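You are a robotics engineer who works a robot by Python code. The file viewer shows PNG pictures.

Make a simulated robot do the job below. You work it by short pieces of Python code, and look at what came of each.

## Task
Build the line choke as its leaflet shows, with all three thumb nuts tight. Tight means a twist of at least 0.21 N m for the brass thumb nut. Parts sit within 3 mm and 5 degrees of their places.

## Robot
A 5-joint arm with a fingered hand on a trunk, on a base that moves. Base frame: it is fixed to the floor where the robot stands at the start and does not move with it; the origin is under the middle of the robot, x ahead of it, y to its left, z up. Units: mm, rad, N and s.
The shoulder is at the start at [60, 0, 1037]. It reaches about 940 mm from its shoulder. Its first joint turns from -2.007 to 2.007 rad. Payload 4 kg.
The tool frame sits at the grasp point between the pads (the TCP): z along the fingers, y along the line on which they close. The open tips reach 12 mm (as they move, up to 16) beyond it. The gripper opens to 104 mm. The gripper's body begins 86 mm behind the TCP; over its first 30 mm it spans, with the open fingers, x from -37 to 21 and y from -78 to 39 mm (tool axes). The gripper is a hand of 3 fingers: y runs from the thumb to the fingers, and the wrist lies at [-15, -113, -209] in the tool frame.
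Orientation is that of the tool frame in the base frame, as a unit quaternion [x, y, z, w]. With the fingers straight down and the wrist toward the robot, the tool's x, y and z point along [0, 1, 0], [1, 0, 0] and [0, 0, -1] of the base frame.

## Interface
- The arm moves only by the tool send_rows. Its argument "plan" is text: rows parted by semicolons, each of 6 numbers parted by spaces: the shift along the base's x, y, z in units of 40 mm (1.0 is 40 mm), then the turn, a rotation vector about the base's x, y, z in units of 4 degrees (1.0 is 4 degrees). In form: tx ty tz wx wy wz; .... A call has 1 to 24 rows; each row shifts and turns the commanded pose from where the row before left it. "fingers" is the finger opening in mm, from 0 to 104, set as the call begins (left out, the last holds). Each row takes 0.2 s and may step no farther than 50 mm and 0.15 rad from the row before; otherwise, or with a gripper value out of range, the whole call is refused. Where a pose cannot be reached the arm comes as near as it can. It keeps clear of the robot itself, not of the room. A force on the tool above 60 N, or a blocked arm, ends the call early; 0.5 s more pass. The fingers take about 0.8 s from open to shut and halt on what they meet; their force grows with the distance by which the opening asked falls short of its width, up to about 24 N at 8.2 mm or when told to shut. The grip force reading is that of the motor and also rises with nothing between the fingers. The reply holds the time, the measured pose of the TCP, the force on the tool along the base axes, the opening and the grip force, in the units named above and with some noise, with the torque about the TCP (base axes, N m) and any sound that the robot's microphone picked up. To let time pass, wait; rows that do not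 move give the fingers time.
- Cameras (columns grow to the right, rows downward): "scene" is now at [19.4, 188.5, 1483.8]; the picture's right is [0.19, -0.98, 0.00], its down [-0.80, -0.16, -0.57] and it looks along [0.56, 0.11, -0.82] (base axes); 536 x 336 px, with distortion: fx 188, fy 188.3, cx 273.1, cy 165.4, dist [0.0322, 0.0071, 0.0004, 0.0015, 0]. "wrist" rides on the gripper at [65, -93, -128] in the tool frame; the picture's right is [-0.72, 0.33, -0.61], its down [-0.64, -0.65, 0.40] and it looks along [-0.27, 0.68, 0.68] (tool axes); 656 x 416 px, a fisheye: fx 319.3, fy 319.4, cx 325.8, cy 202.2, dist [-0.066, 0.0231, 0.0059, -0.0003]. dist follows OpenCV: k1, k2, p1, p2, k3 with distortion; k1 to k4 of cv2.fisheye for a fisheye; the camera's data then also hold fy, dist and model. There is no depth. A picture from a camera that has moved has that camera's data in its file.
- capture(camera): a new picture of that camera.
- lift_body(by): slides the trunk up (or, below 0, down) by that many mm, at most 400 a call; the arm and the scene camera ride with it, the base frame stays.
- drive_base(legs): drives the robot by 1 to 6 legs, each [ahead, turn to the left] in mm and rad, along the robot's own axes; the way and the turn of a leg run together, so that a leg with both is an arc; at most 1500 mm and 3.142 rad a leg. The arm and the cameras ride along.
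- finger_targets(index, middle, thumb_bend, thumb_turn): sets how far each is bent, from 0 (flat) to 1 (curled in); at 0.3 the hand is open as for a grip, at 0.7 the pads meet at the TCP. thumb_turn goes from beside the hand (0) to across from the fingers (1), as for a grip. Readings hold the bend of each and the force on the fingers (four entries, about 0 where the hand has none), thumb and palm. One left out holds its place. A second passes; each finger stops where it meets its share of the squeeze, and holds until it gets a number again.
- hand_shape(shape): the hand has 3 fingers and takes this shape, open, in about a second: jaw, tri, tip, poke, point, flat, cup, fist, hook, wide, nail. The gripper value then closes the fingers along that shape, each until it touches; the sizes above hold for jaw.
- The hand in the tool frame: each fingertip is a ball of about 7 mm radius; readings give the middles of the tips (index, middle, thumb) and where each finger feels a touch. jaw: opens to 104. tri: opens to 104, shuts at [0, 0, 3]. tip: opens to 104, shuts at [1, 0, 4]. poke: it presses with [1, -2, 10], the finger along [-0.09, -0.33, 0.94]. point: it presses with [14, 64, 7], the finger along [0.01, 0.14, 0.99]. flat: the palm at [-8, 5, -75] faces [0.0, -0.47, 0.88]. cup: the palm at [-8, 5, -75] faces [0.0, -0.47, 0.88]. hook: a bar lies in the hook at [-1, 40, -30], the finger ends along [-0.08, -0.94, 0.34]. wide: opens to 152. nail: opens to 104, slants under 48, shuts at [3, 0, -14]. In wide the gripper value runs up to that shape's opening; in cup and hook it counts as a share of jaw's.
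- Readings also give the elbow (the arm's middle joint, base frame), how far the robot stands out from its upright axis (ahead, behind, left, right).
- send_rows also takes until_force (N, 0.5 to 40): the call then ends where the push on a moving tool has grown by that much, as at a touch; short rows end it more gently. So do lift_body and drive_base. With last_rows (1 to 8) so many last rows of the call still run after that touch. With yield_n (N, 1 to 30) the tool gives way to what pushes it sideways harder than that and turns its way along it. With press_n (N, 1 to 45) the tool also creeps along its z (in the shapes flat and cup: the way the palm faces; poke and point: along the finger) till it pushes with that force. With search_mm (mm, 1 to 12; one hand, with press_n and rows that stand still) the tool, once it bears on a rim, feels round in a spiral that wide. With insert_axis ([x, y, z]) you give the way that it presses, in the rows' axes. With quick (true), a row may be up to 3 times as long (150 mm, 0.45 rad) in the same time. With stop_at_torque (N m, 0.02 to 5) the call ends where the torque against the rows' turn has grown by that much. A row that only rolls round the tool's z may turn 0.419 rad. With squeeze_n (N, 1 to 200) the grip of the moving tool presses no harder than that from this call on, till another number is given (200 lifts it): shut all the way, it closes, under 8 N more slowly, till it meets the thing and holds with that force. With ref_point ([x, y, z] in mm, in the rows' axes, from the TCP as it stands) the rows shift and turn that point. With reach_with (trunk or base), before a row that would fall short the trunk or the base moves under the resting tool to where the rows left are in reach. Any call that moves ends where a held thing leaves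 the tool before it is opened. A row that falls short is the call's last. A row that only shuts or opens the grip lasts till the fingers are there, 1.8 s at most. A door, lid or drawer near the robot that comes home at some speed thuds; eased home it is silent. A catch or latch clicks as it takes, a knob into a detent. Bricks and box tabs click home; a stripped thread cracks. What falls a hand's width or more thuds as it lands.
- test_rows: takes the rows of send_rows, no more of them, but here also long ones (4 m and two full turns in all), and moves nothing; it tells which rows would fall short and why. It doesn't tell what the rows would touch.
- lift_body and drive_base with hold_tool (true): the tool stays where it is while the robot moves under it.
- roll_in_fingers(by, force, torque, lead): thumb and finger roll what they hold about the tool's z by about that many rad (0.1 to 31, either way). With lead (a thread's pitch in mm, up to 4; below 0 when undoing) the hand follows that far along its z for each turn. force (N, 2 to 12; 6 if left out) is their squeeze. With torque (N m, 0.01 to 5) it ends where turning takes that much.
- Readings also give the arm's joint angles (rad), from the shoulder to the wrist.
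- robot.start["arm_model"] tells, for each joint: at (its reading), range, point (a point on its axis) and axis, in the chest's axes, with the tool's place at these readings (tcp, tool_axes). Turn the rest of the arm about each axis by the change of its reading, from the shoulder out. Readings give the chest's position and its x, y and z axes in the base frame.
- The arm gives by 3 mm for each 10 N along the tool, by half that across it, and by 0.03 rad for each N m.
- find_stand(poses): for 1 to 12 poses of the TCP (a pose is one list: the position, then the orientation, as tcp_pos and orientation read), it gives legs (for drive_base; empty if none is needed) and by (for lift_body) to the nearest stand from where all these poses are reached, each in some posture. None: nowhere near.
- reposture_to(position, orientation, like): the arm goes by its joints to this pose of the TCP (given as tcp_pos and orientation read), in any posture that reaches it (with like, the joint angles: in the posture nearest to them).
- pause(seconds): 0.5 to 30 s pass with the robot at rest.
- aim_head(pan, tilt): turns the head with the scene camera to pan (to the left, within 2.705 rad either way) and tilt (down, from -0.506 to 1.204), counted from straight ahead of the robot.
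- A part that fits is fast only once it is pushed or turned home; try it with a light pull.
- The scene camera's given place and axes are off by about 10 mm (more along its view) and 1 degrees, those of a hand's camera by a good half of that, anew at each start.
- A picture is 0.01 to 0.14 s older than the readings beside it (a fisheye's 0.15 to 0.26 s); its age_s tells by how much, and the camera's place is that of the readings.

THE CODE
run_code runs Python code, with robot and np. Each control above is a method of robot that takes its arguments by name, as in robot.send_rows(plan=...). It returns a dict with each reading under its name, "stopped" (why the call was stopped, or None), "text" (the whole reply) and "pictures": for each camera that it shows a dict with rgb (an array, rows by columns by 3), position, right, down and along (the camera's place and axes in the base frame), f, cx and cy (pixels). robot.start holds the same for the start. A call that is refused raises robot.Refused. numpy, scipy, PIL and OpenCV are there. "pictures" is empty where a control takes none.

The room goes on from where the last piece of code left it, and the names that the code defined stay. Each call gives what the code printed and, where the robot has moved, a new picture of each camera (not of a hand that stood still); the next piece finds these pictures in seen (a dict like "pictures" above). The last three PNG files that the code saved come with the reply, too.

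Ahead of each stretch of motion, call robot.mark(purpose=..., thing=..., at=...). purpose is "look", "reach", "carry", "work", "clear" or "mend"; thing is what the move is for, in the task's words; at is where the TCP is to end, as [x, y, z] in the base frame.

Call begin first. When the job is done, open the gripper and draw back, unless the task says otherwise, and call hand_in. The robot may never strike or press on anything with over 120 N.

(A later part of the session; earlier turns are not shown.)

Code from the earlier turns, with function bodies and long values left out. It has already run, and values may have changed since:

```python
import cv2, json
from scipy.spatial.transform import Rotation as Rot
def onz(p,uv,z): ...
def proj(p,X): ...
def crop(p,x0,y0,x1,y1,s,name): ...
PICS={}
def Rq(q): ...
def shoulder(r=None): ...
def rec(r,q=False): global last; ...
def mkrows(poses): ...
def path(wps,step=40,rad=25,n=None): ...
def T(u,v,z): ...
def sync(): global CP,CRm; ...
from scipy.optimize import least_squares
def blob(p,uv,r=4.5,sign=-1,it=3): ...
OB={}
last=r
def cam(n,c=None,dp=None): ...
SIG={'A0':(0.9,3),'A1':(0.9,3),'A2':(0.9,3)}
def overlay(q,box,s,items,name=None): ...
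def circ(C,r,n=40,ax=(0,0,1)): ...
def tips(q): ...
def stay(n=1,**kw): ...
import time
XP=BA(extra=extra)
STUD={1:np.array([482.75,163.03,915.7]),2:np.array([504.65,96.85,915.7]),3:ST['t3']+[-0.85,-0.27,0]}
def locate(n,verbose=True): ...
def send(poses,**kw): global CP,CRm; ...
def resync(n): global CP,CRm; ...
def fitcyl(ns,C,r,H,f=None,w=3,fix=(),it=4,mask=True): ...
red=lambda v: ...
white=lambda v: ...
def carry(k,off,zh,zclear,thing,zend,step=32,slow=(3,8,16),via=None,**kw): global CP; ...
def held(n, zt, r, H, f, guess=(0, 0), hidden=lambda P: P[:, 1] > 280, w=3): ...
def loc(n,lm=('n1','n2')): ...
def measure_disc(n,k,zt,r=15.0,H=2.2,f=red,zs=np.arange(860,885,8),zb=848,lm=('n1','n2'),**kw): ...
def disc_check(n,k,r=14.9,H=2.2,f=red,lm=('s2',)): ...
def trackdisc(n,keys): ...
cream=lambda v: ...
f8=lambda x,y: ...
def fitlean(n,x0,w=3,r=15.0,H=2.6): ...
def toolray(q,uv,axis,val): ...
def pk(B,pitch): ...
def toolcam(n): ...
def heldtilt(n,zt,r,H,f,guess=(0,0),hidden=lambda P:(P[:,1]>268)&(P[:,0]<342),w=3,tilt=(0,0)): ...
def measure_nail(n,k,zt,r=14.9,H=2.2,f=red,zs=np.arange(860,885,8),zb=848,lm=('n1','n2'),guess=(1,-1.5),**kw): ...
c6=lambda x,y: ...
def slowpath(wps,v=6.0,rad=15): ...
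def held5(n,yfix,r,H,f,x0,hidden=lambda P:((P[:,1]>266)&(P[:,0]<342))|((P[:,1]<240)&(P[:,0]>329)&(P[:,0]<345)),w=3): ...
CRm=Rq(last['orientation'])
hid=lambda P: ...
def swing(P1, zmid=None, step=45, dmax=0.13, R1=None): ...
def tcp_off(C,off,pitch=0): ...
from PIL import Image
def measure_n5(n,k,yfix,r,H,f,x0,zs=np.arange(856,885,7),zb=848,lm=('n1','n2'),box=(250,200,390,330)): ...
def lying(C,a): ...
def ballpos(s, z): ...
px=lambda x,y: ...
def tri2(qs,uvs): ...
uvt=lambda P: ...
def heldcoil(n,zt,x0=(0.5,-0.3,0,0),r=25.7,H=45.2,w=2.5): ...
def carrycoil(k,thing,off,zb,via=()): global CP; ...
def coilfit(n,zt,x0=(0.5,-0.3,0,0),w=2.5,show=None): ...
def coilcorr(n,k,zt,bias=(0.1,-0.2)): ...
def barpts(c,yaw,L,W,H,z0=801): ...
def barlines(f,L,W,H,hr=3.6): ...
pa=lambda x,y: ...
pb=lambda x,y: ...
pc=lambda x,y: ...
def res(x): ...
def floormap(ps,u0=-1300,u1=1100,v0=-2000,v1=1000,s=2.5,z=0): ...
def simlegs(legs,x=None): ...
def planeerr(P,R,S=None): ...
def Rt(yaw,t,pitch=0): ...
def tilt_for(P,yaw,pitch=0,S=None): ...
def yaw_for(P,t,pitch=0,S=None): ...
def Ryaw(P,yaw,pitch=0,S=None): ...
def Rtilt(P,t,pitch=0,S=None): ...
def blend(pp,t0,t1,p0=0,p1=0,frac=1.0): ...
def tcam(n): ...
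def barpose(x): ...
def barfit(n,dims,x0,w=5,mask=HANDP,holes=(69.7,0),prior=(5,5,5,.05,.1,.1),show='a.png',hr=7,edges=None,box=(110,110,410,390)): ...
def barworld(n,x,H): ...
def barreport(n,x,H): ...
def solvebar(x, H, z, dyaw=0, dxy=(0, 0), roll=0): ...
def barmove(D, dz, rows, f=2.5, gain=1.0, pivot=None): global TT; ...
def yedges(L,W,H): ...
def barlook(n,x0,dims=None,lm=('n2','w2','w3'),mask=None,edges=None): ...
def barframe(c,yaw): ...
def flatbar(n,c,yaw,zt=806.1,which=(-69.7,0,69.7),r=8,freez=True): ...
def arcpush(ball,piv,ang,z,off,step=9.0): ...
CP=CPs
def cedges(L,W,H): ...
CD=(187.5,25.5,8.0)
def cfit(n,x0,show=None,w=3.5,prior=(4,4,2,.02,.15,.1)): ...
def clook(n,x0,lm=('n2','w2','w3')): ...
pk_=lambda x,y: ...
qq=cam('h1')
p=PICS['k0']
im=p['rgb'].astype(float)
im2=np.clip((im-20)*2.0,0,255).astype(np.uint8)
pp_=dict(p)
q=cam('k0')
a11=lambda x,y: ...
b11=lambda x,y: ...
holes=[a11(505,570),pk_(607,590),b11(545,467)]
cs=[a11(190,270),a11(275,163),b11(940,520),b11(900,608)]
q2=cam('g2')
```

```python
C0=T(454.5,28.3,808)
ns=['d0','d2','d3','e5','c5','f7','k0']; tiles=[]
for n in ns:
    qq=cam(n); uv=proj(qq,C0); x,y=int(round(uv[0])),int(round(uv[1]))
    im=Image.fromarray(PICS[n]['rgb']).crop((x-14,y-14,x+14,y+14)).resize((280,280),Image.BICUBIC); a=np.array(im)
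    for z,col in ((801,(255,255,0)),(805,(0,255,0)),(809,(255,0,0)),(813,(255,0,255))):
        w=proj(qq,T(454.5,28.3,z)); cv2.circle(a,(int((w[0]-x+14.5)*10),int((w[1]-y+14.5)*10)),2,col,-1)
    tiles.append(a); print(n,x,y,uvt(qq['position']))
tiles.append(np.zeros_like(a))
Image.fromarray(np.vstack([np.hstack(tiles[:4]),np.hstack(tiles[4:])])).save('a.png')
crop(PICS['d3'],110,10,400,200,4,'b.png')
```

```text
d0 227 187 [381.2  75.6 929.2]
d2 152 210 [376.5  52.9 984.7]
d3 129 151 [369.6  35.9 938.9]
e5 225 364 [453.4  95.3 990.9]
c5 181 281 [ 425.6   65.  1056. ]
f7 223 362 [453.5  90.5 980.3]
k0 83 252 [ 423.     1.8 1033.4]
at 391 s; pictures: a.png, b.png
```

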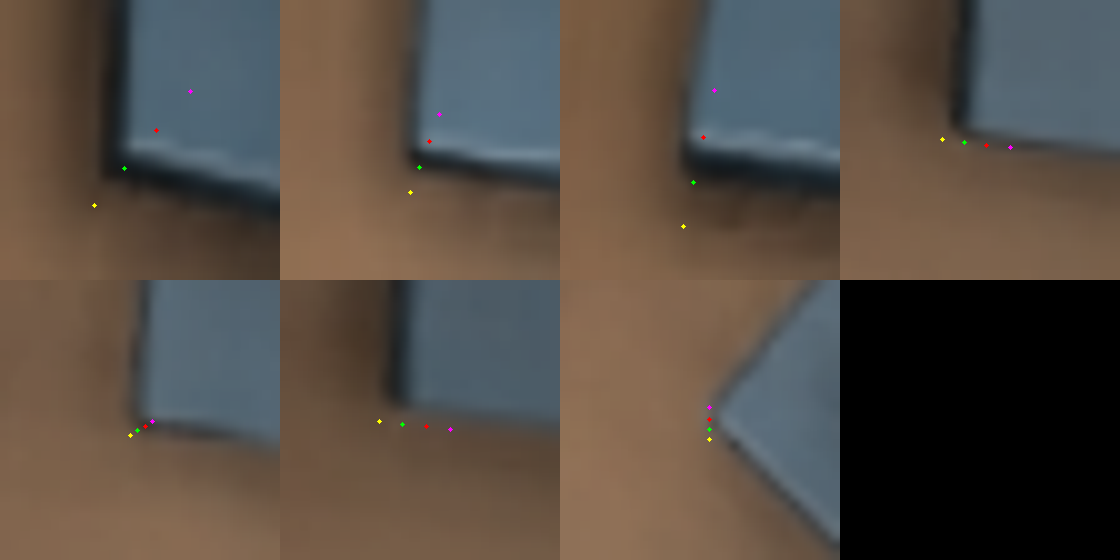

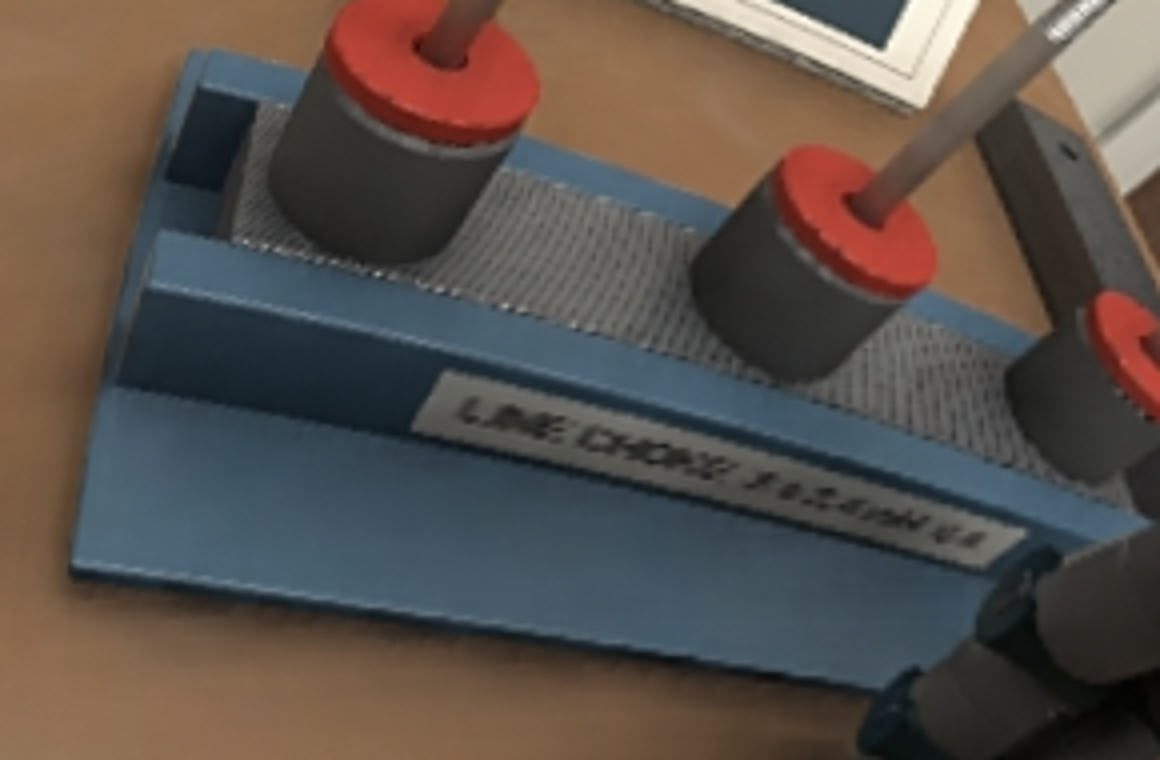

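```python
robot.mark(purpose='mend',thing='clamp bar',at=list(T(417,-45,840)))
resync('k0'); t0=np.arcsin(CRm[2,0])
pp=path([CP+[0,0,22],T(430,10,950)],step=35,rad=18)
r=send(blend(pp,t0,0))
r=robot.hand_shape(shape='point'); rec(r)
r=robot.drive_base(legs=[[-68,0]]); rec(r); sync()
print(uvt(shoulder()),last['robot x, y, heading'],last['fingertips'],uvt(CP))
SIG['k1']=(2,4); q=loc('k1',('n2','w3'))
crop(PICS['k1'],120,110,420,340,4,'a.png')
```

```text
t 391.9 stop stopped in row 1: the held thing left the tool; the commanded pose is now the measured one tcp [506.3, 93.1, 916.3] z [ 0.016 -0.115 -0.993] F [0.1, 0.4, -0.8] T [-0.06, 0.03, -0.01] w 0.0 gf 12.5 [0.0, 0.0, 0.1, 0.1, 0.1, 0.0]
    ["joints allow a turn about the tool's z of: [0.0, 0.0]", 'stopped in row 1: the held thing left the tool; the commanded pose is now the measured one']
t 393.5 stop None tcp [505.9, 94.2, 916.6] z [ 0.016 -0.115 -0.993] F [-1.5, -0.5, -0.3] T [-0.01, 0.0, 0.04] w 0.0 gf 0.1 [0.0, 0.1, 0.0, 0.0, 0.0, 0.0]
t 394.9 stop None tcp [526.2, 29.2, 916.7] z [ 0.019 -0.114 -0.993] F [-0.1, -0.2, -0.8] T [-0.05, -0.02, 0.0] w 95.9 gf 0.1 [0.1, 0.0, 0.0, 0.0, 0.0, 0.0]
[  16.3  -72.  1037. ] [53.6, -118.9, 1.865] [[14.3, 63.2, -0.2], [-9.7, -7.0, -57.1], [16.8, 31.7, -27.3]] [ 507.6 -141.7  916.7]
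k1 35 dp [0.282 0.569 0.566 0.034 0.343 1.231] rms 0.09065119671665335
at 395 s; pictures: scene, wrist, a.png
```

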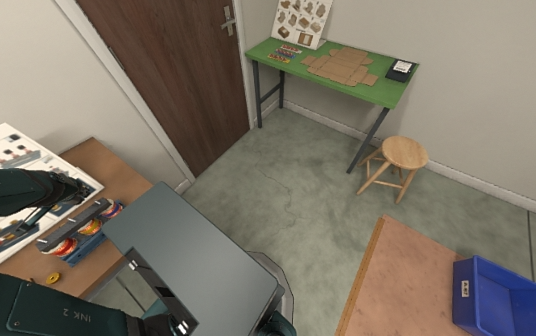

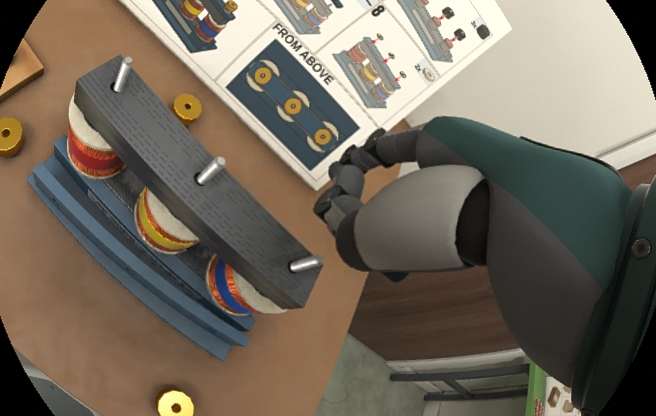

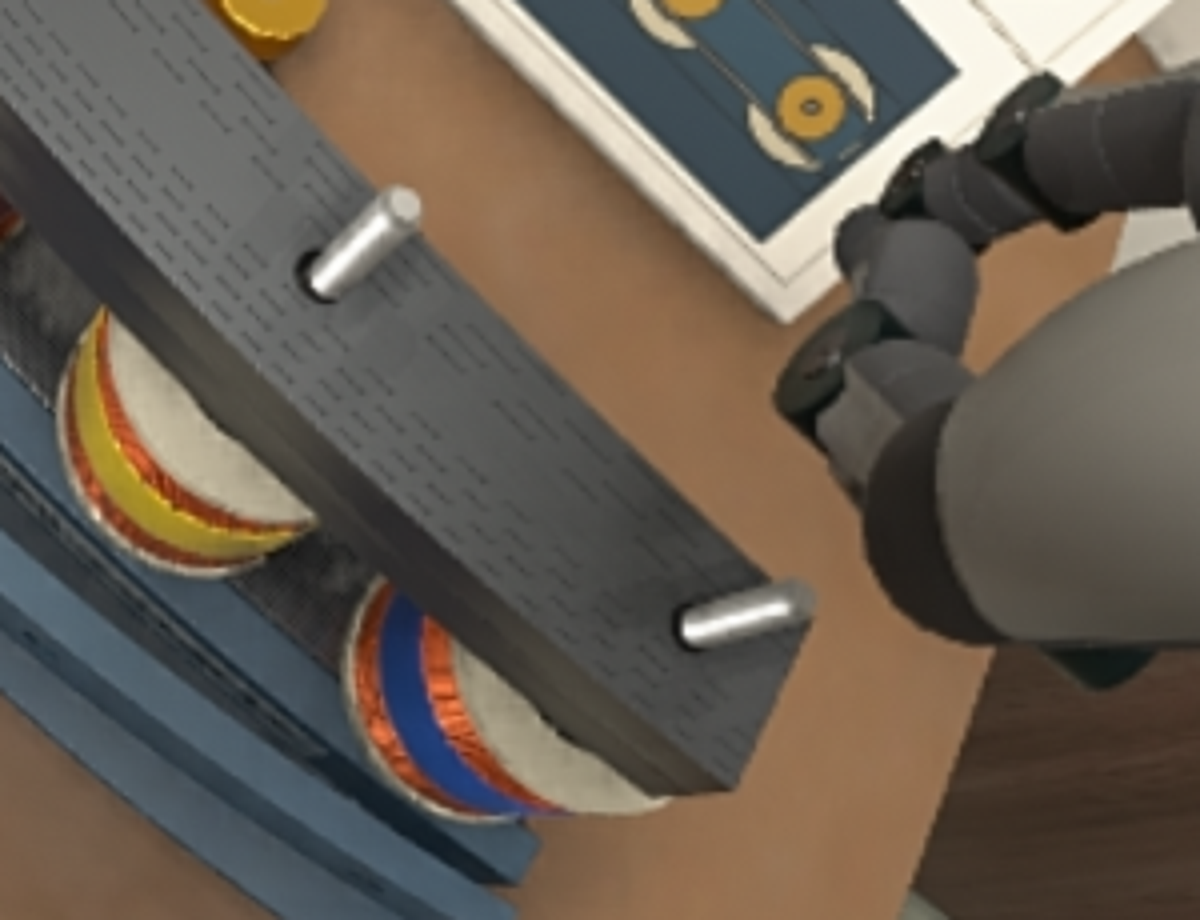

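```python
p=PICS['k1']; pp_=dict(p); pp_['rgb']=np.clip((p['rgb'].astype(float)-20)*2.0,0,255).astype(np.uint8)
crop(pp_,20,140,100,220,11,'a.png'); crop(pp_,190,300,270,370,11,'b.png')
q=cam('k1'); print([np.round(proj(q,STUD[k]),1) for k in STUD])
```

```text
[array([126.7,  61.5]), array([218.9, 161.9]), array([318.4, 259.8])]
at 395 s; pictures: a.png, b.png
```

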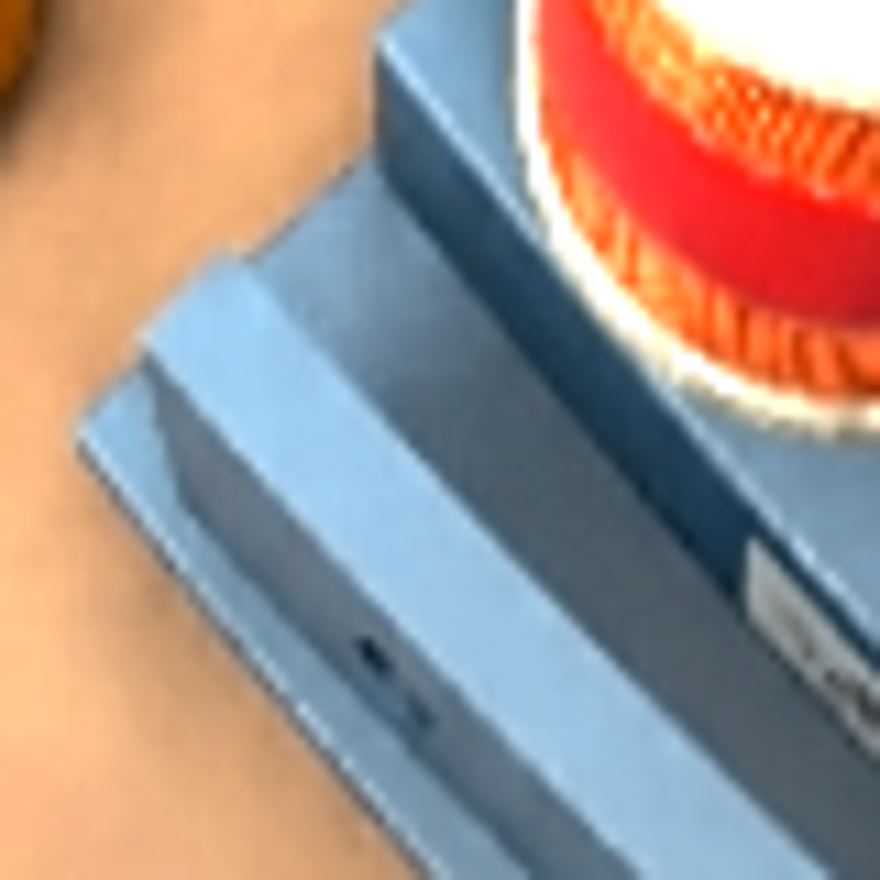

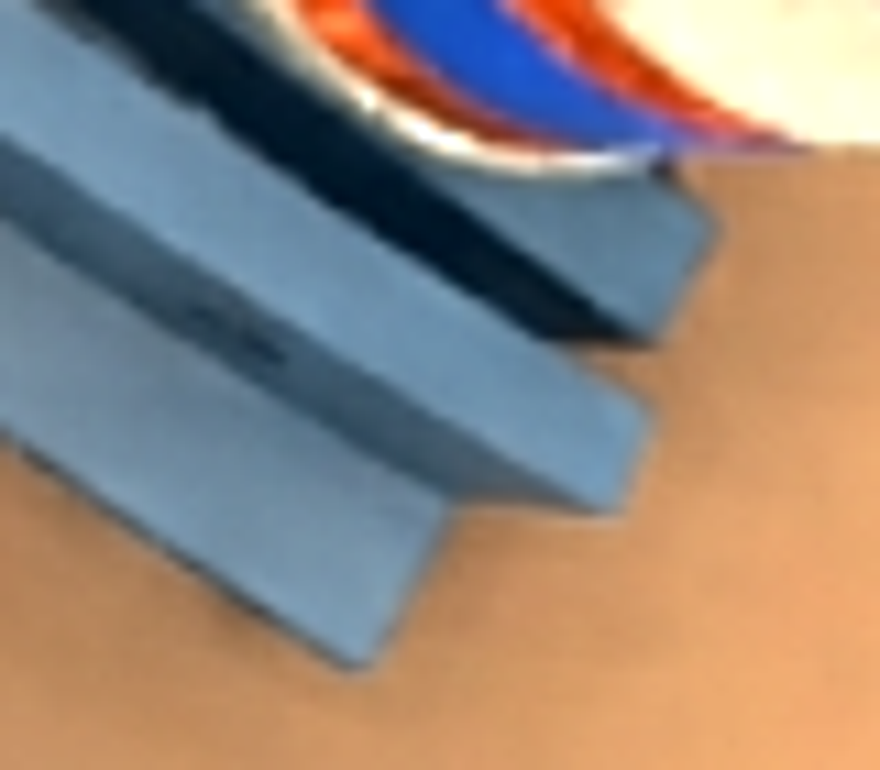

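```python
q0,q1=cam('k0'),cam('k1'); c11=lambda x,y:np.array([20+x/11-.455,140+y/11-.455]); d11=lambda x,y:np.array([190+x/11-.455,300+y/11-.455])
for nm,a,b in (('LF',a11(190,270),c11(140,340)),('LR',a11(275,163),c11(228,245)),('RR',b11(940,520),d11(657,415)),('RF',b11(900,608),d11(620,518)),('Lbot',a11(192,310),c11(185,508)),('plateL',a11(50,295),c11(78,438)),('plateR',b11(565,698),d11(365,668)),('railR',b11(845,415),d11(655,348))):
    print(nm,uvt(tri2([q0,q1],[a,b])))
```

```text
LF [458.6  19.9 830.8]
LR [466.4  19.8 832.6]
RR [ 470.9 -157.4  852.7]
RF [ 464.6 -160.   849.5]
Lbot [460.4  20.6 802.7]
plateL [455.2  28.2 806.6]
plateR [ 454.2 -169.9  805.6]
railR [ 482.3 -168.7  825.3]
at 395 s; pictures: none, as the robot has not moved
```

```python
for z in (830,832,835,840):
    c=[onz(q1,h,z) for h in (c11(140,340),c11(228,245),d11(657,415),d11(620,518))]; print(z,[uvt(x).tolist() for x in c],np.linalg.norm(c[0]-c[3]),np.linalg.norm(c[1]-c[2]))
print(uvt(onz(q1,c11(185,508),806.3)),uvt(onz(q1,d11(450,502),806.3)))
print(last['fingertips'],last['bend'])
```

```text
830 [[458.6, 20.3, 830.0], [466.6, 20.9, 830.0], [476.8, -168.7, 830.0], [469.2, -169.8, 830.0]] 190.35525971528224 189.88477318625522
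832 [[458.2, 19.4, 832.0], [466.2, 20.0, 832.0], [476.2, -167.7, 832.0], [468.7, -168.8, 832.0]] 188.4875673731318 188.02169707634675
835 [[457.6, 18.1, 835.0], [465.5, 18.7, 835.0], [475.4, -166.2, 835.0], [468.0, -167.3, 835.0]] 185.68602885990606 185.22708291148416
840 [[456.7, 16.0, 840.0], [464.4, 16.6, 840.0], [474.0, -163.8, 840.0], [466.8, -164.8, 840.0]] 181.0167980045298 180.56939263671313
[458.2  19.1 806.3] [ 468.4 -169.4  806.3]
[[14.3, 63.2, -0.2], [-9.7, -7.0, -57.1], [16.8, 31.7, -27.3]] [0.29, 1.0, 0.98, 0.88]
at 395 s; pictures: none, as the robot has not moved
```

```python
def ok(r):
    assert not r['stopped'],r['stopped']; return r
resync('k1'); t0=np.arcsin(CRm[2,0]); PT=np.array([14.3,63.2,-0.2])
def ballpose(B,t=0,pitch=0):
    P=np.array(B,float)-[60,0,0]
    for _ in range(5): R=Rtilt(P,t,pitch); P=np.array(B)-R@PT
    return P,R
B0=CP+CRm@PT; CPs=CP.copy(); CP=B0.copy()
bb=path([B0+[0,0,24],T(486,-45,940),T(481,-35,900),T(481,-35,856)],step=34,rad=16); CP=CPs
n=len(bb); poses=[ballpose(b,t0*max(0,1-(i+1)/(0.6*n)),0.03*min(1,(i+1)/(0.6*n))) for i,b in enumerate(bb)]
print([uvt(b).tolist() for b in bb]); tr_=robot.test_rows(plan=mkrows(poses+[ballpose(T(481,-35,834),0,0.03),ballpose(T(461,-35,834),0,0.09),ballpose(T(418,-40,815),0,0.25)]))['text']; print(tr_)
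assert 'every row' in tr_
r=ok(send(poses))
r=send([ballpose(T(481,-35,z),0,0.03) for z in (848,842,837.5,835,834.2)],until_force=3)
q=loc('k2',('n2','w3','n1')); print(uvt(q['P']+q['R']@last['fingertips'][0]),last.get('touch'))
```

```text
[[570.3, -127.5, 930.9], [548.4, -106.0, 938.7], [524.3, -82.5, 939.2], [500.3, -59.0, 939.7], [483.8, -40.6, 922.6], [481.1, -35.1, 889.6], [481.0, -35.0, 867.2], [481.0, -35.0, 856.0]]
every row is in reach
fingertips at the last pose, as now bent (base frame): [[408.0, 96.0, 815.0], [365.0, 56.0, 888.0], [384.0, 91.0, 849.0]]
t 396.9 stop None tcp [413.0, 86.8, 858.3] z [-0.027 -0.01  -1.   ] F [0.2, 0.5, 0.2] T [0.0, 0.01, 0.0] w 95.9 gf 0.1 [0.1, 0.0, 0.0, 0.0, 0.0, 0.0]
    ["joints allow a turn about the tool's z of: [0.0, 0.0]"]
t 398.5 stop None tcp [412.9, 87.1, 834.9] z [-0.027 -0.008 -1.   ] F [-0.9, -0.6, -0.5] T [-0.01, -0.02, 0.04] w 95.9 gf 0.0 [0.0, 0.0, 0.0, 0.1, 0.0, 0.0]
    ["joints allow a turn about the tool's z of: [0.0, 0.0]"]
k2 45 dp [-0.58  -0.065  0.863 -0.619 -1.969  0.722] rms 0.3297904258609108
[481.3 -35.  835.2] None
at 399 s; pictures: scene, wrist
```

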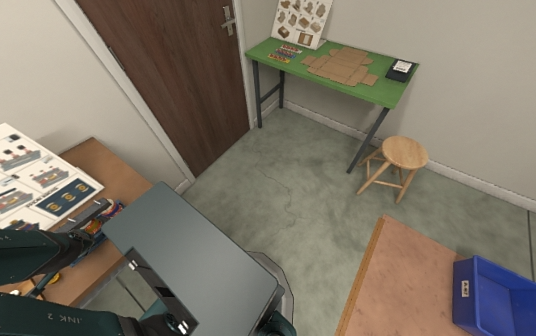

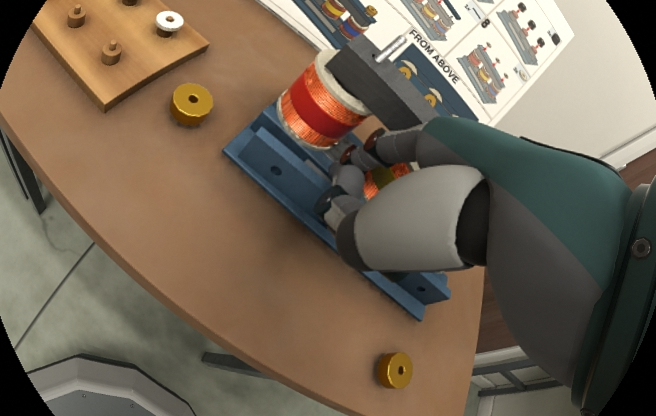

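```python
poses=[ballpose(T(u,-35,z),0,p_) for u,z,p_ in ((478.5,833,0.04),(475,832.5,0.05),(471.5,832.5,0.06),(468,832.5,0.07),(464.5,832.5,0.08),(461.5,832.5,0.09),(460,833,0.09),(460,833,0.09))]
r=send(poses)
time.sleep(1.0)
q=loc('k3',('n2','w3','n3')); Image.fromarray(PICS['k3']['rgb']).resize((1312,832),Image.LANCZOS).save('w.png')
```

```text
t 400.2 stop None tcp [393.1, 80.7, 838.1] z [-0.081 -0.028 -0.996] F [0.1, -0.9, -1.1] T [0.04, -0.03, 0.04] w 95.9 gf 0.0 [0.0, 0.0, 0.0, 0.1, 0.0, 0.0]
    ["joints allow a turn about the tool's z of: [0.0, 0.0]"]
k3 35 dp [ 0.195  1.035  0.572 -0.204 -0.277  1.113] rms 1.5136307572747734
at 400 s; pictures: scene, wrist, w.png
```

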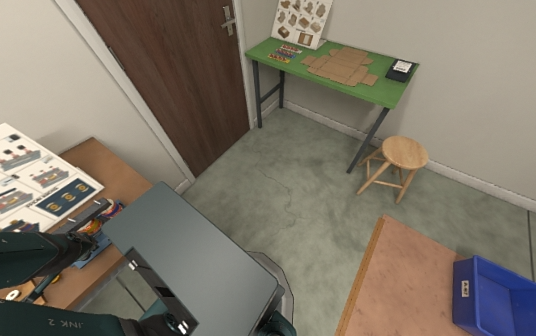

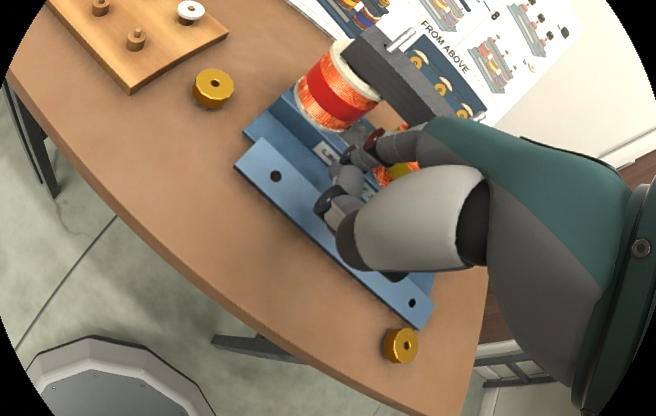

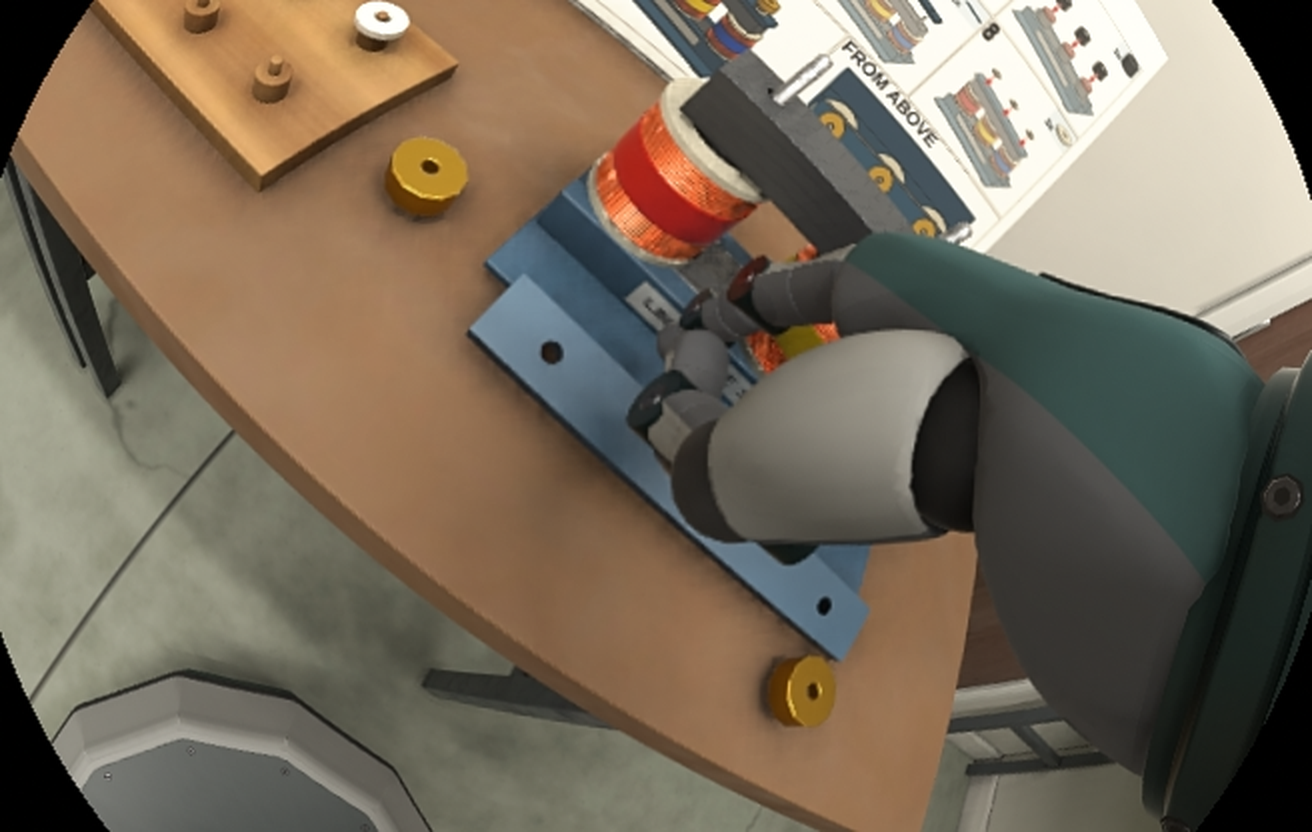

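```python
q=cam('k3'); print([(k,np.round(OB[k]['k3']-proj(q,XP[k]),1)) for k in ('n2','w3','n3') if 'k3' in OB[k]])
for k in ('n2','w3','n3'):
    if 'k3' in OB[k] and np.abs(OB[k]['k3']-proj(q,XP[k])).max()>2: del OB[k]['k3']
q=locate('k3')
def worldbar(n,obs,x0):
    q=cam(n)
    def F(x):
        a=np.array([np.cos(x[3]),np.sin(x[3]),0]); R=np.c_[a,[-a[1],a[0],0],[0,0,1]]@Rot.from_rotvec([x[4],x[5],0]).as_matrix(); return lambda s,t,h=0:x[:3]+R@[s,t,-h]
    s=least_squares(lambda x:np.r_[np.concatenate([proj(q,F(x)(*a))-np.array(uv) for a,uv in obs]),x[5]*20],x0); x=s.x
    print('centre top',uvt(x[:3]),'yaw',np.degrees(x[3])-18.78,'roll',np.degrees(x[4]),'slope',np.degrees(x[5]),np.round(s.fun,1)); return x,F(x)
hl=blob(PICS['k3'],[275.5,175.7],7); hr_=blob(PICS['k3'],[411.7,302.5],6); h2=lambda x,y:(x/2-.25,y/2-.25)
x_,f_=worldbar('k3',[((69.7,0,0),hl),((-69.7,0,0),hr_),((93.75,12.75,0),h2(469,331)),((93.75,-12.75,0),h2(524,273)),((-93.75,-12.75,0),h2(869,610)),((-93.75,12.75,0),h2(841,658))],np.r_[T(445,-75,812),np.radians(108),0,0])
print([uvt(f_(s,t,h)).tolist() for s in (93.75,-93.75) for t in (12.75,-12.75) for h in (8,)])
overlay(q,(220,120,450,370),4,barlines(f_,*CD)+[(circ(XP['n3'],13.5),(0,255,255))],'a.png')
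```

```text
[('n2', array([-0. ,  0.1]))]
k3 35 dp [ 0.195  1.035  0.572 -0.204 -0.277  1.113] rms 1.5136307572747734
centre top [439.  -77.3 812.1] yaw 88.64156733685506 roll -18.390966697541195 slope -0.6673976135030095 [ 0.4  0.7 -0.3 -0.4  0.  -0.7 -0.4  0.2  0.6 -0.9 -0.4  1.1 -0.2]
[[431.5, 16.8, 801.6], [455.6, 16.1, 809.6], [427.4, -170.7, 799.4], [451.6, -171.3, 807.5]]
at 400 s; pictures: a.png
```

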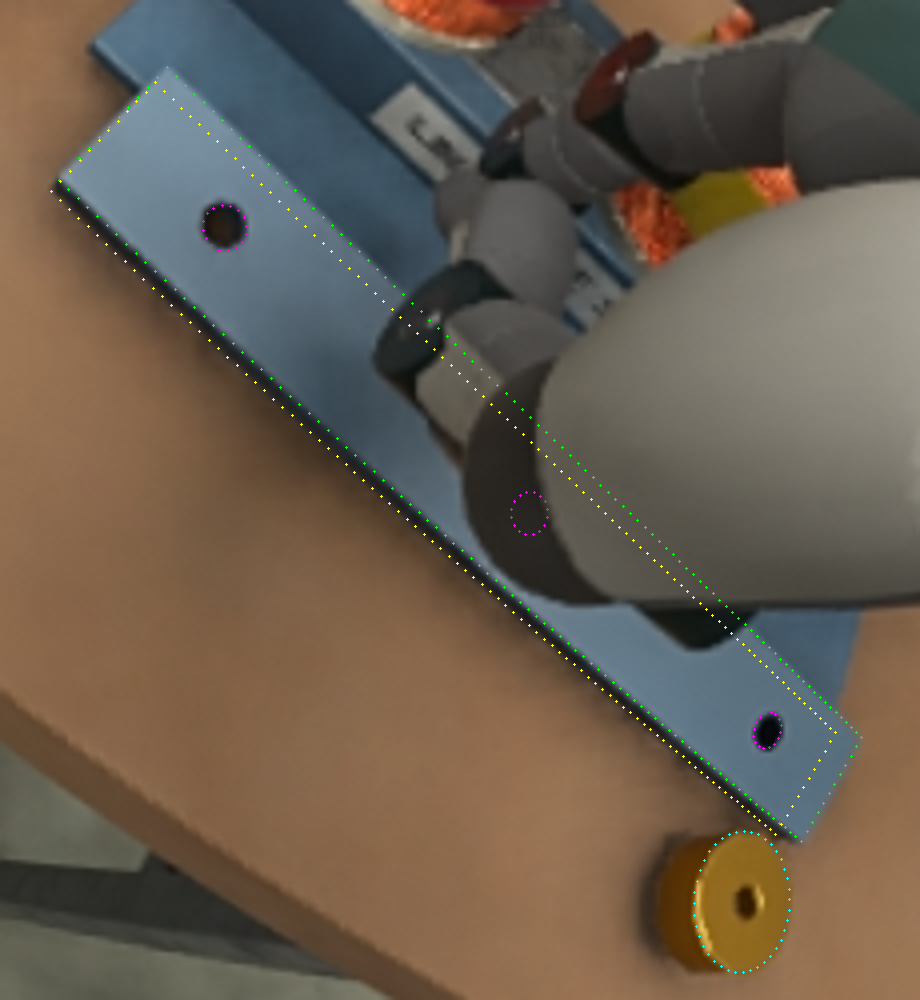

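```python
resync('k3') if False else None
q=cam('k3'); dlt=(q['P']-CP)*[1,1,0]*0.6; print(dlt)
Hc=T(439.3,-77.3,812)-dlt
poses=[ballpose(b,0,p_) for b,p_ in ((T(456,-44,834),0.13),(T(448,-60,833),0.18),(Hc+[0,0,18],0.23),(Hc+[0,0,13],0.25),(Hc+[0,0,10.5],0.25))]
print(robot.test_rows(plan=mkrows(poses+[ballpose(T(417,-36,814),0,0.25)]))['text'])
r=ok(send(poses))
r=stay(4,press_n=2.5); print(last.get('touch'),last['fingertips'])
q=loc('k4',('n2',)); print(uvt(q['P']+q['R']@last['fingertips'][0]), uvt(np.array(last['tcp_pos'])+Rq(last['orientation'])@last['fingertips'][0]))
crop(PICS['k4'],220,90,450,340,4,'a.png')
```

```text
[0.617 0.706 0.   ]
every row is in reach
fingertips at the last pose, as now bent (base frame): [[406.0, 100.0, 813.0], [364.0, 59.0, 887.0], [382.0, 94.0, 847.0]]
t 401.5 stop None tcp [384.7, 38.9, 837.2] z [-0.241 -0.061 -0.969] F [-0.1, 0.0, -0.8] T [0.01, 0.04, 0.01] w 95.9 gf 0.0 [0.0, 0.0, 0.0, 0.1, 0.1, 0.1]
    ["joints allow a turn about the tool's z of: [0.0, 0.0]"]
t 402.7 stop None tcp [383.3, 39.8, 833.3] z [-0.238 -0.061 -0.969] F [-0.6, -1.1, -0.5] T [-0.02, 0.01, -0.02] w 95.9 gf 0.0 [0.0, 0.0, 0.0, 0.1, 0.0, 0.1]
    ['mean force: [0.08, -0.23, -0.18]', "joints allow a turn about the tool's z of: [0.0, 0.0]"]
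None [[14.3, 63.2, -0.2], [-9.7, -7.0, -57.1], [16.8, 31.7, -27.3]]
k4 2 dp [ 0.156  0.481  0.653  0.784 -0.213 -0.386] rms 0.16252819224809667
[438.9 -75.8 819. ] [438.  -76.4 817.9]
at 403 s; pictures: scene, wrist, a.png
```

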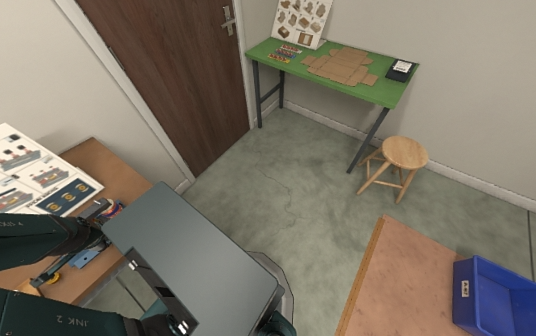

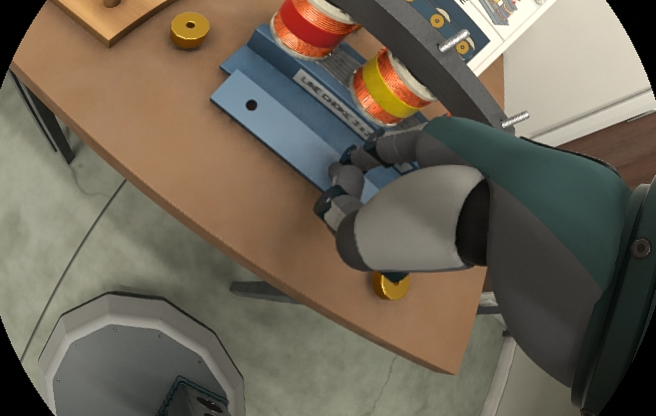

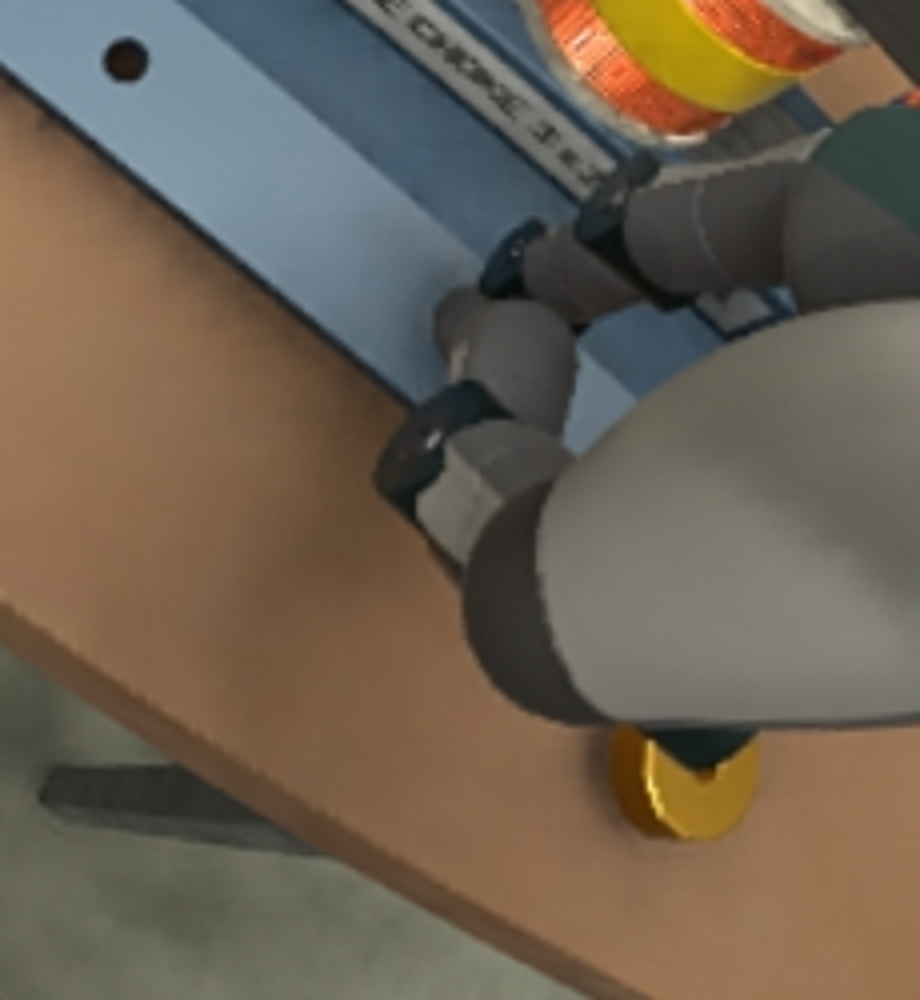

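```python
r=stay(3,press_n=2.5); print(last.get('touch'))
B0=CP+CRm@PT; z=B0[2]; CPs=CP.copy(); CP=B0.copy()
bb=slowpath([T(432.5,-68,z),T(430.5,-42,z),T(417.5,-33,z)],v=5.5,rad=7); CP=CPs
poses=[ballpose(b,0,0.25) for b in bb]; dz=poses[0][0][2]-CP[2]; poses=[(p-[0,0,dz],R) for p,R in poses]; print(len(poses),dz)
assert last.get('touch') and last['touch'][0] is not None
r=send(poses,press_n=2.5); print(last.get('touch'))
q=loc('k5',('n2',)); print(uvt(np.array(last['tcp_pos'])+Rq(last['orientation'])@last['fingertips'][0]))
crop(PICS['k5'],200,70,450,340,4,'a.png')
```

```text
t 403.6 stop None tcp [382.7, 39.7, 832.9] z [-0.236 -0.06  -0.97 ] F [-0.5, 0.2, 3.1] T [0.13, -0.22, 0.01] w 0.0 gf 0.1 [4.4, 0.0, 0.0, 0.0, 0.0, 0.0]
    ['mean force: [-0.2, -0.35, 1.75]', 'touch: [[16.4, 68.1, 4.6], -, -]', "joints allow a turn about the tool's z of: [0.0, 0.0]"]
[[16.4, 68.1, 4.6], None, None]
12 0.23639824485474037
t 406.4 stop None tcp [352.1, 68.5, 829.8] z [-0.234 -0.085 -0.968] F [0.3, 0.3, -0.3] T [-0.02, 0.0, -0.01] w 96.0 gf 0.0 [0.1, 0.0, 0.0, 0.0, 0.0, 0.1]
    ["joints allow a turn about the tool's z of: [0.0, 0.0]"]
None
k5 19 dp [ 1.984  0.028  1.097  0.152 -0.956  0.562] rms 0.1137471224579363
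[416.6 -33.6 813.8]
at 406 s; pictures: scene, wrist, a.png
```

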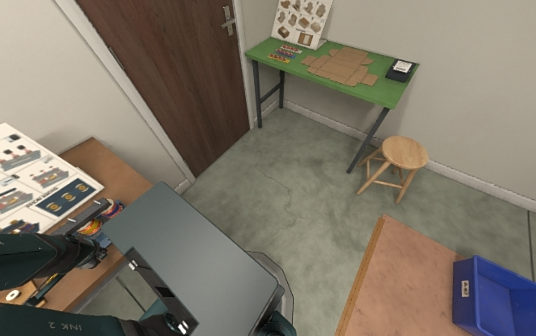

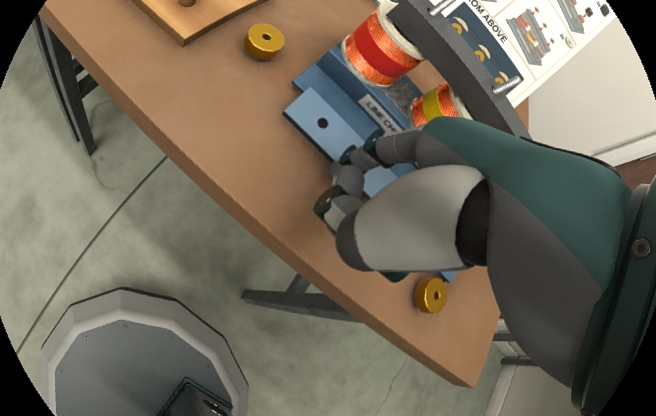

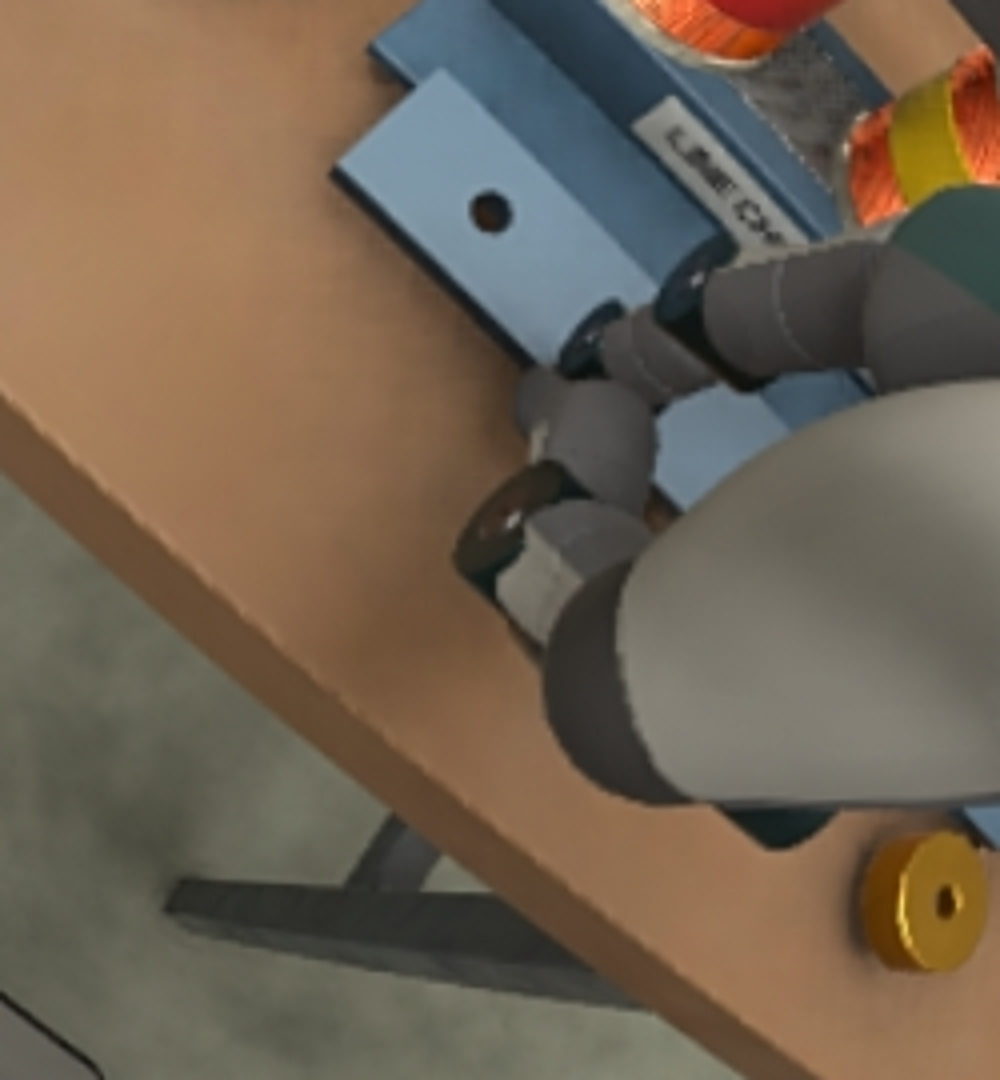

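```python
q=cam('k5'); dlt=T(1.0,0,0)-T(0,0,0)   # landmarks put the hand 1 mm farther out than it reads
way=[(418,-34,822,.24),(428,-44,828,.21),(446,-62,828,.16),(460,-72,826,.13),(463.5,-74.5,820,.12),(463.5,-74.5,816,.12),(463,-74.5,814.8,.12)]
poses=[ballpose(T(u,v,z)-dlt,0,p_) for u,v,z,p_ in way]
r=ok(send(poses)); print(last.get('touch'))
bz=(np.array(last['tcp_pos'])+Rq(last['orientation'])@PT); print(uvt(bz))
assert 813<bz[2]<816.5
way=[(460,814.8),(457,814.7),(454,814.2),(451.5,813.2),(449.5,811.8),(448,810.8),(448,810.8)]
r=send([ballpose(T(u,-74.5,z)-dlt,0,0.12+0.005*i) for i,(u,z) in enumerate(way)]); print(last.get('touch'))
print(uvt(np.array(last['tcp_pos'])+Rq(last['orientation'])@PT))
q=loc('k6',('n2',)); crop(PICS['k6'],200,70,470,370,4,'a.png')
```

```text
t 408.1 stop None tcp [406.0, 48.2, 822.0] z [-0.115 -0.032 -0.993] F [0.4, -0.5, -0.6] T [0.01, 0.01, -0.02] w 96.0 gf 0.0 [0.1, 0.0, 0.0, 0.1, 0.0, 0.1]
    ["joints allow a turn about the tool's z of: [0.0, 0.0]"]
None
[463.5 -75.3 814.6]
t 410.0 stop None tcp [392.5, 45.1, 821.2] z [-0.136 -0.036 -0.99 ] F [2.3, 1.1, 4.0] T [0.15, -0.24, 0.02] w 0.0 gf 0.0 [1.1, 0.1, 0.1, 0.0, 0.0, 0.1]
    ['touch: [[12.1, 68.2, 3.8], -, -]', "joints allow a turn about the tool's z of: [0.0, 0.0]"]
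[[12.1, 68.2, 3.8], None, None]
[449.6 -74.  812.5]
k6 4 dp [ 0.253  0.566  0.859  0.759 -0.547 -0.069] rms 0.09854188498439012
at 410 s; pictures: scene, wrist, a.png
```

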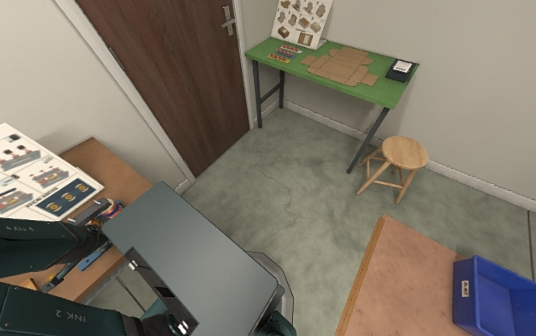

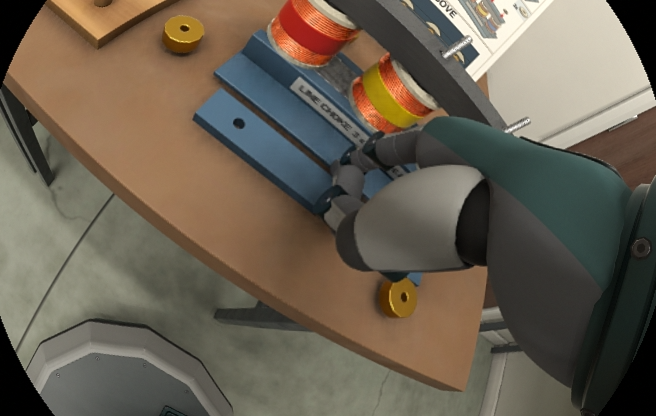

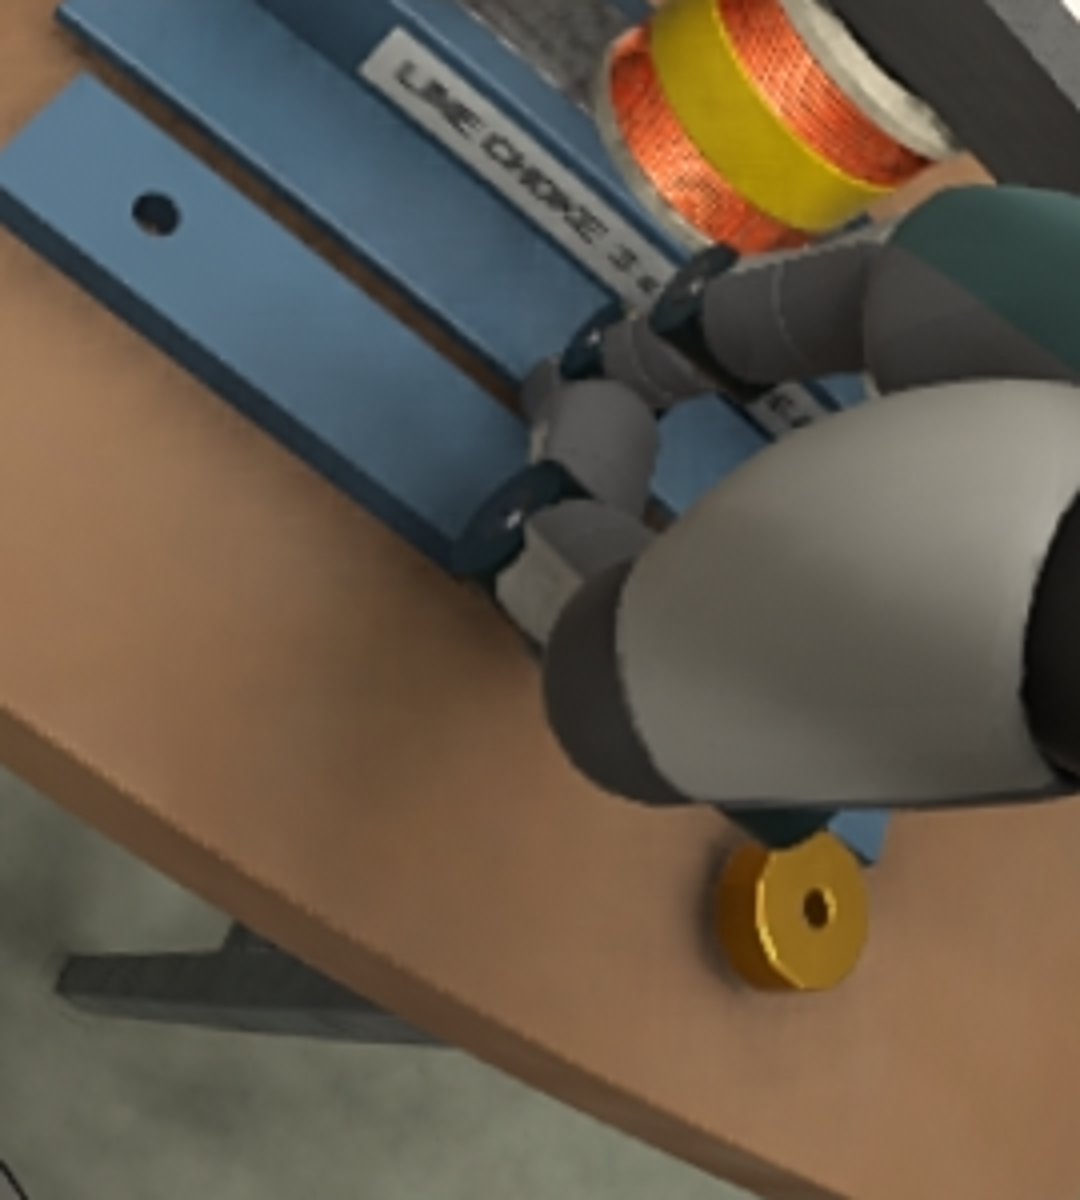

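```python
q=cam('k6'); e4=lambda x,y:(200+x/4-.375,70+y/4-.375)
hl=blob(PICS['k6'],e4(156,213),7)
for nm,uv in (('hole',hl),('LR',e4(84,72)),('RF',e4(875,862)),('rear edge',e4(500,402)),('front edge',e4(440,540))): print(nm,uvt(onz(q,np.array(uv),809)))
print('plate',uvt(onz(q,np.array(e4(55,12)),806.5)),uvt(onz(q,np.array(e4(505,378)),806.5)),'n3',uvt(onz(q,blob(PICS['k6'],e4(817,908),6),815.4)))
```

```text
hole [433.4  -6.5 809. ]
LR [446.1  16.9 809. ]
RF [ 420.2 -168.8  809. ]
rear edge [446.4 -66.3 809. ]
front edge [418.9 -67.8 809. ]
plate [454.3  28.5 806.5] [453.1 -66.  806.5] n3 [ 401.4 -151.2  815.4]
at 410 s; pictures: none, as the robot has not moved
```

```python
way=[(448,812.3),(446.3,812.3),(445.0,812.0),(445.0,812.0),(445.5,817),(446,828),(447,842),(447,850)]
r=ok(send([ballpose(T(u,-75,z),0,0.15+0.003*i) for i,(u,z) in enumerate(way)]))
q=loc('k7',('n2','w3')); 
hl=blob(PICS['k7'],proj(q,T(429,-6.5,809)),7); print(uvt(onz(q,hl,809)))
crop(PICS['k7'],170,70,470,370,4,'a.png')
```

```text
t 412.2 stop None tcp [392.5, 44.0, 860.2] z [-0.163 -0.045 -0.986] F [-0.1, 0.8, 0.9] T [-0.01, 0.0, -0.02] w 0.0 gf 0.1 [0.0, 0.1, 0.0, 0.1, 0.1, 0.0]
    ["joints allow a turn about the tool's z of: [0.0, 0.0]"]
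k7 15 dp [ 0.148  0.34  -0.093 -0.333 -0.253  1.244] rms 0.14727539869550993
[422.5  -6.9 809. ]
at 412 s; pictures: scene, wrist, a.png
```

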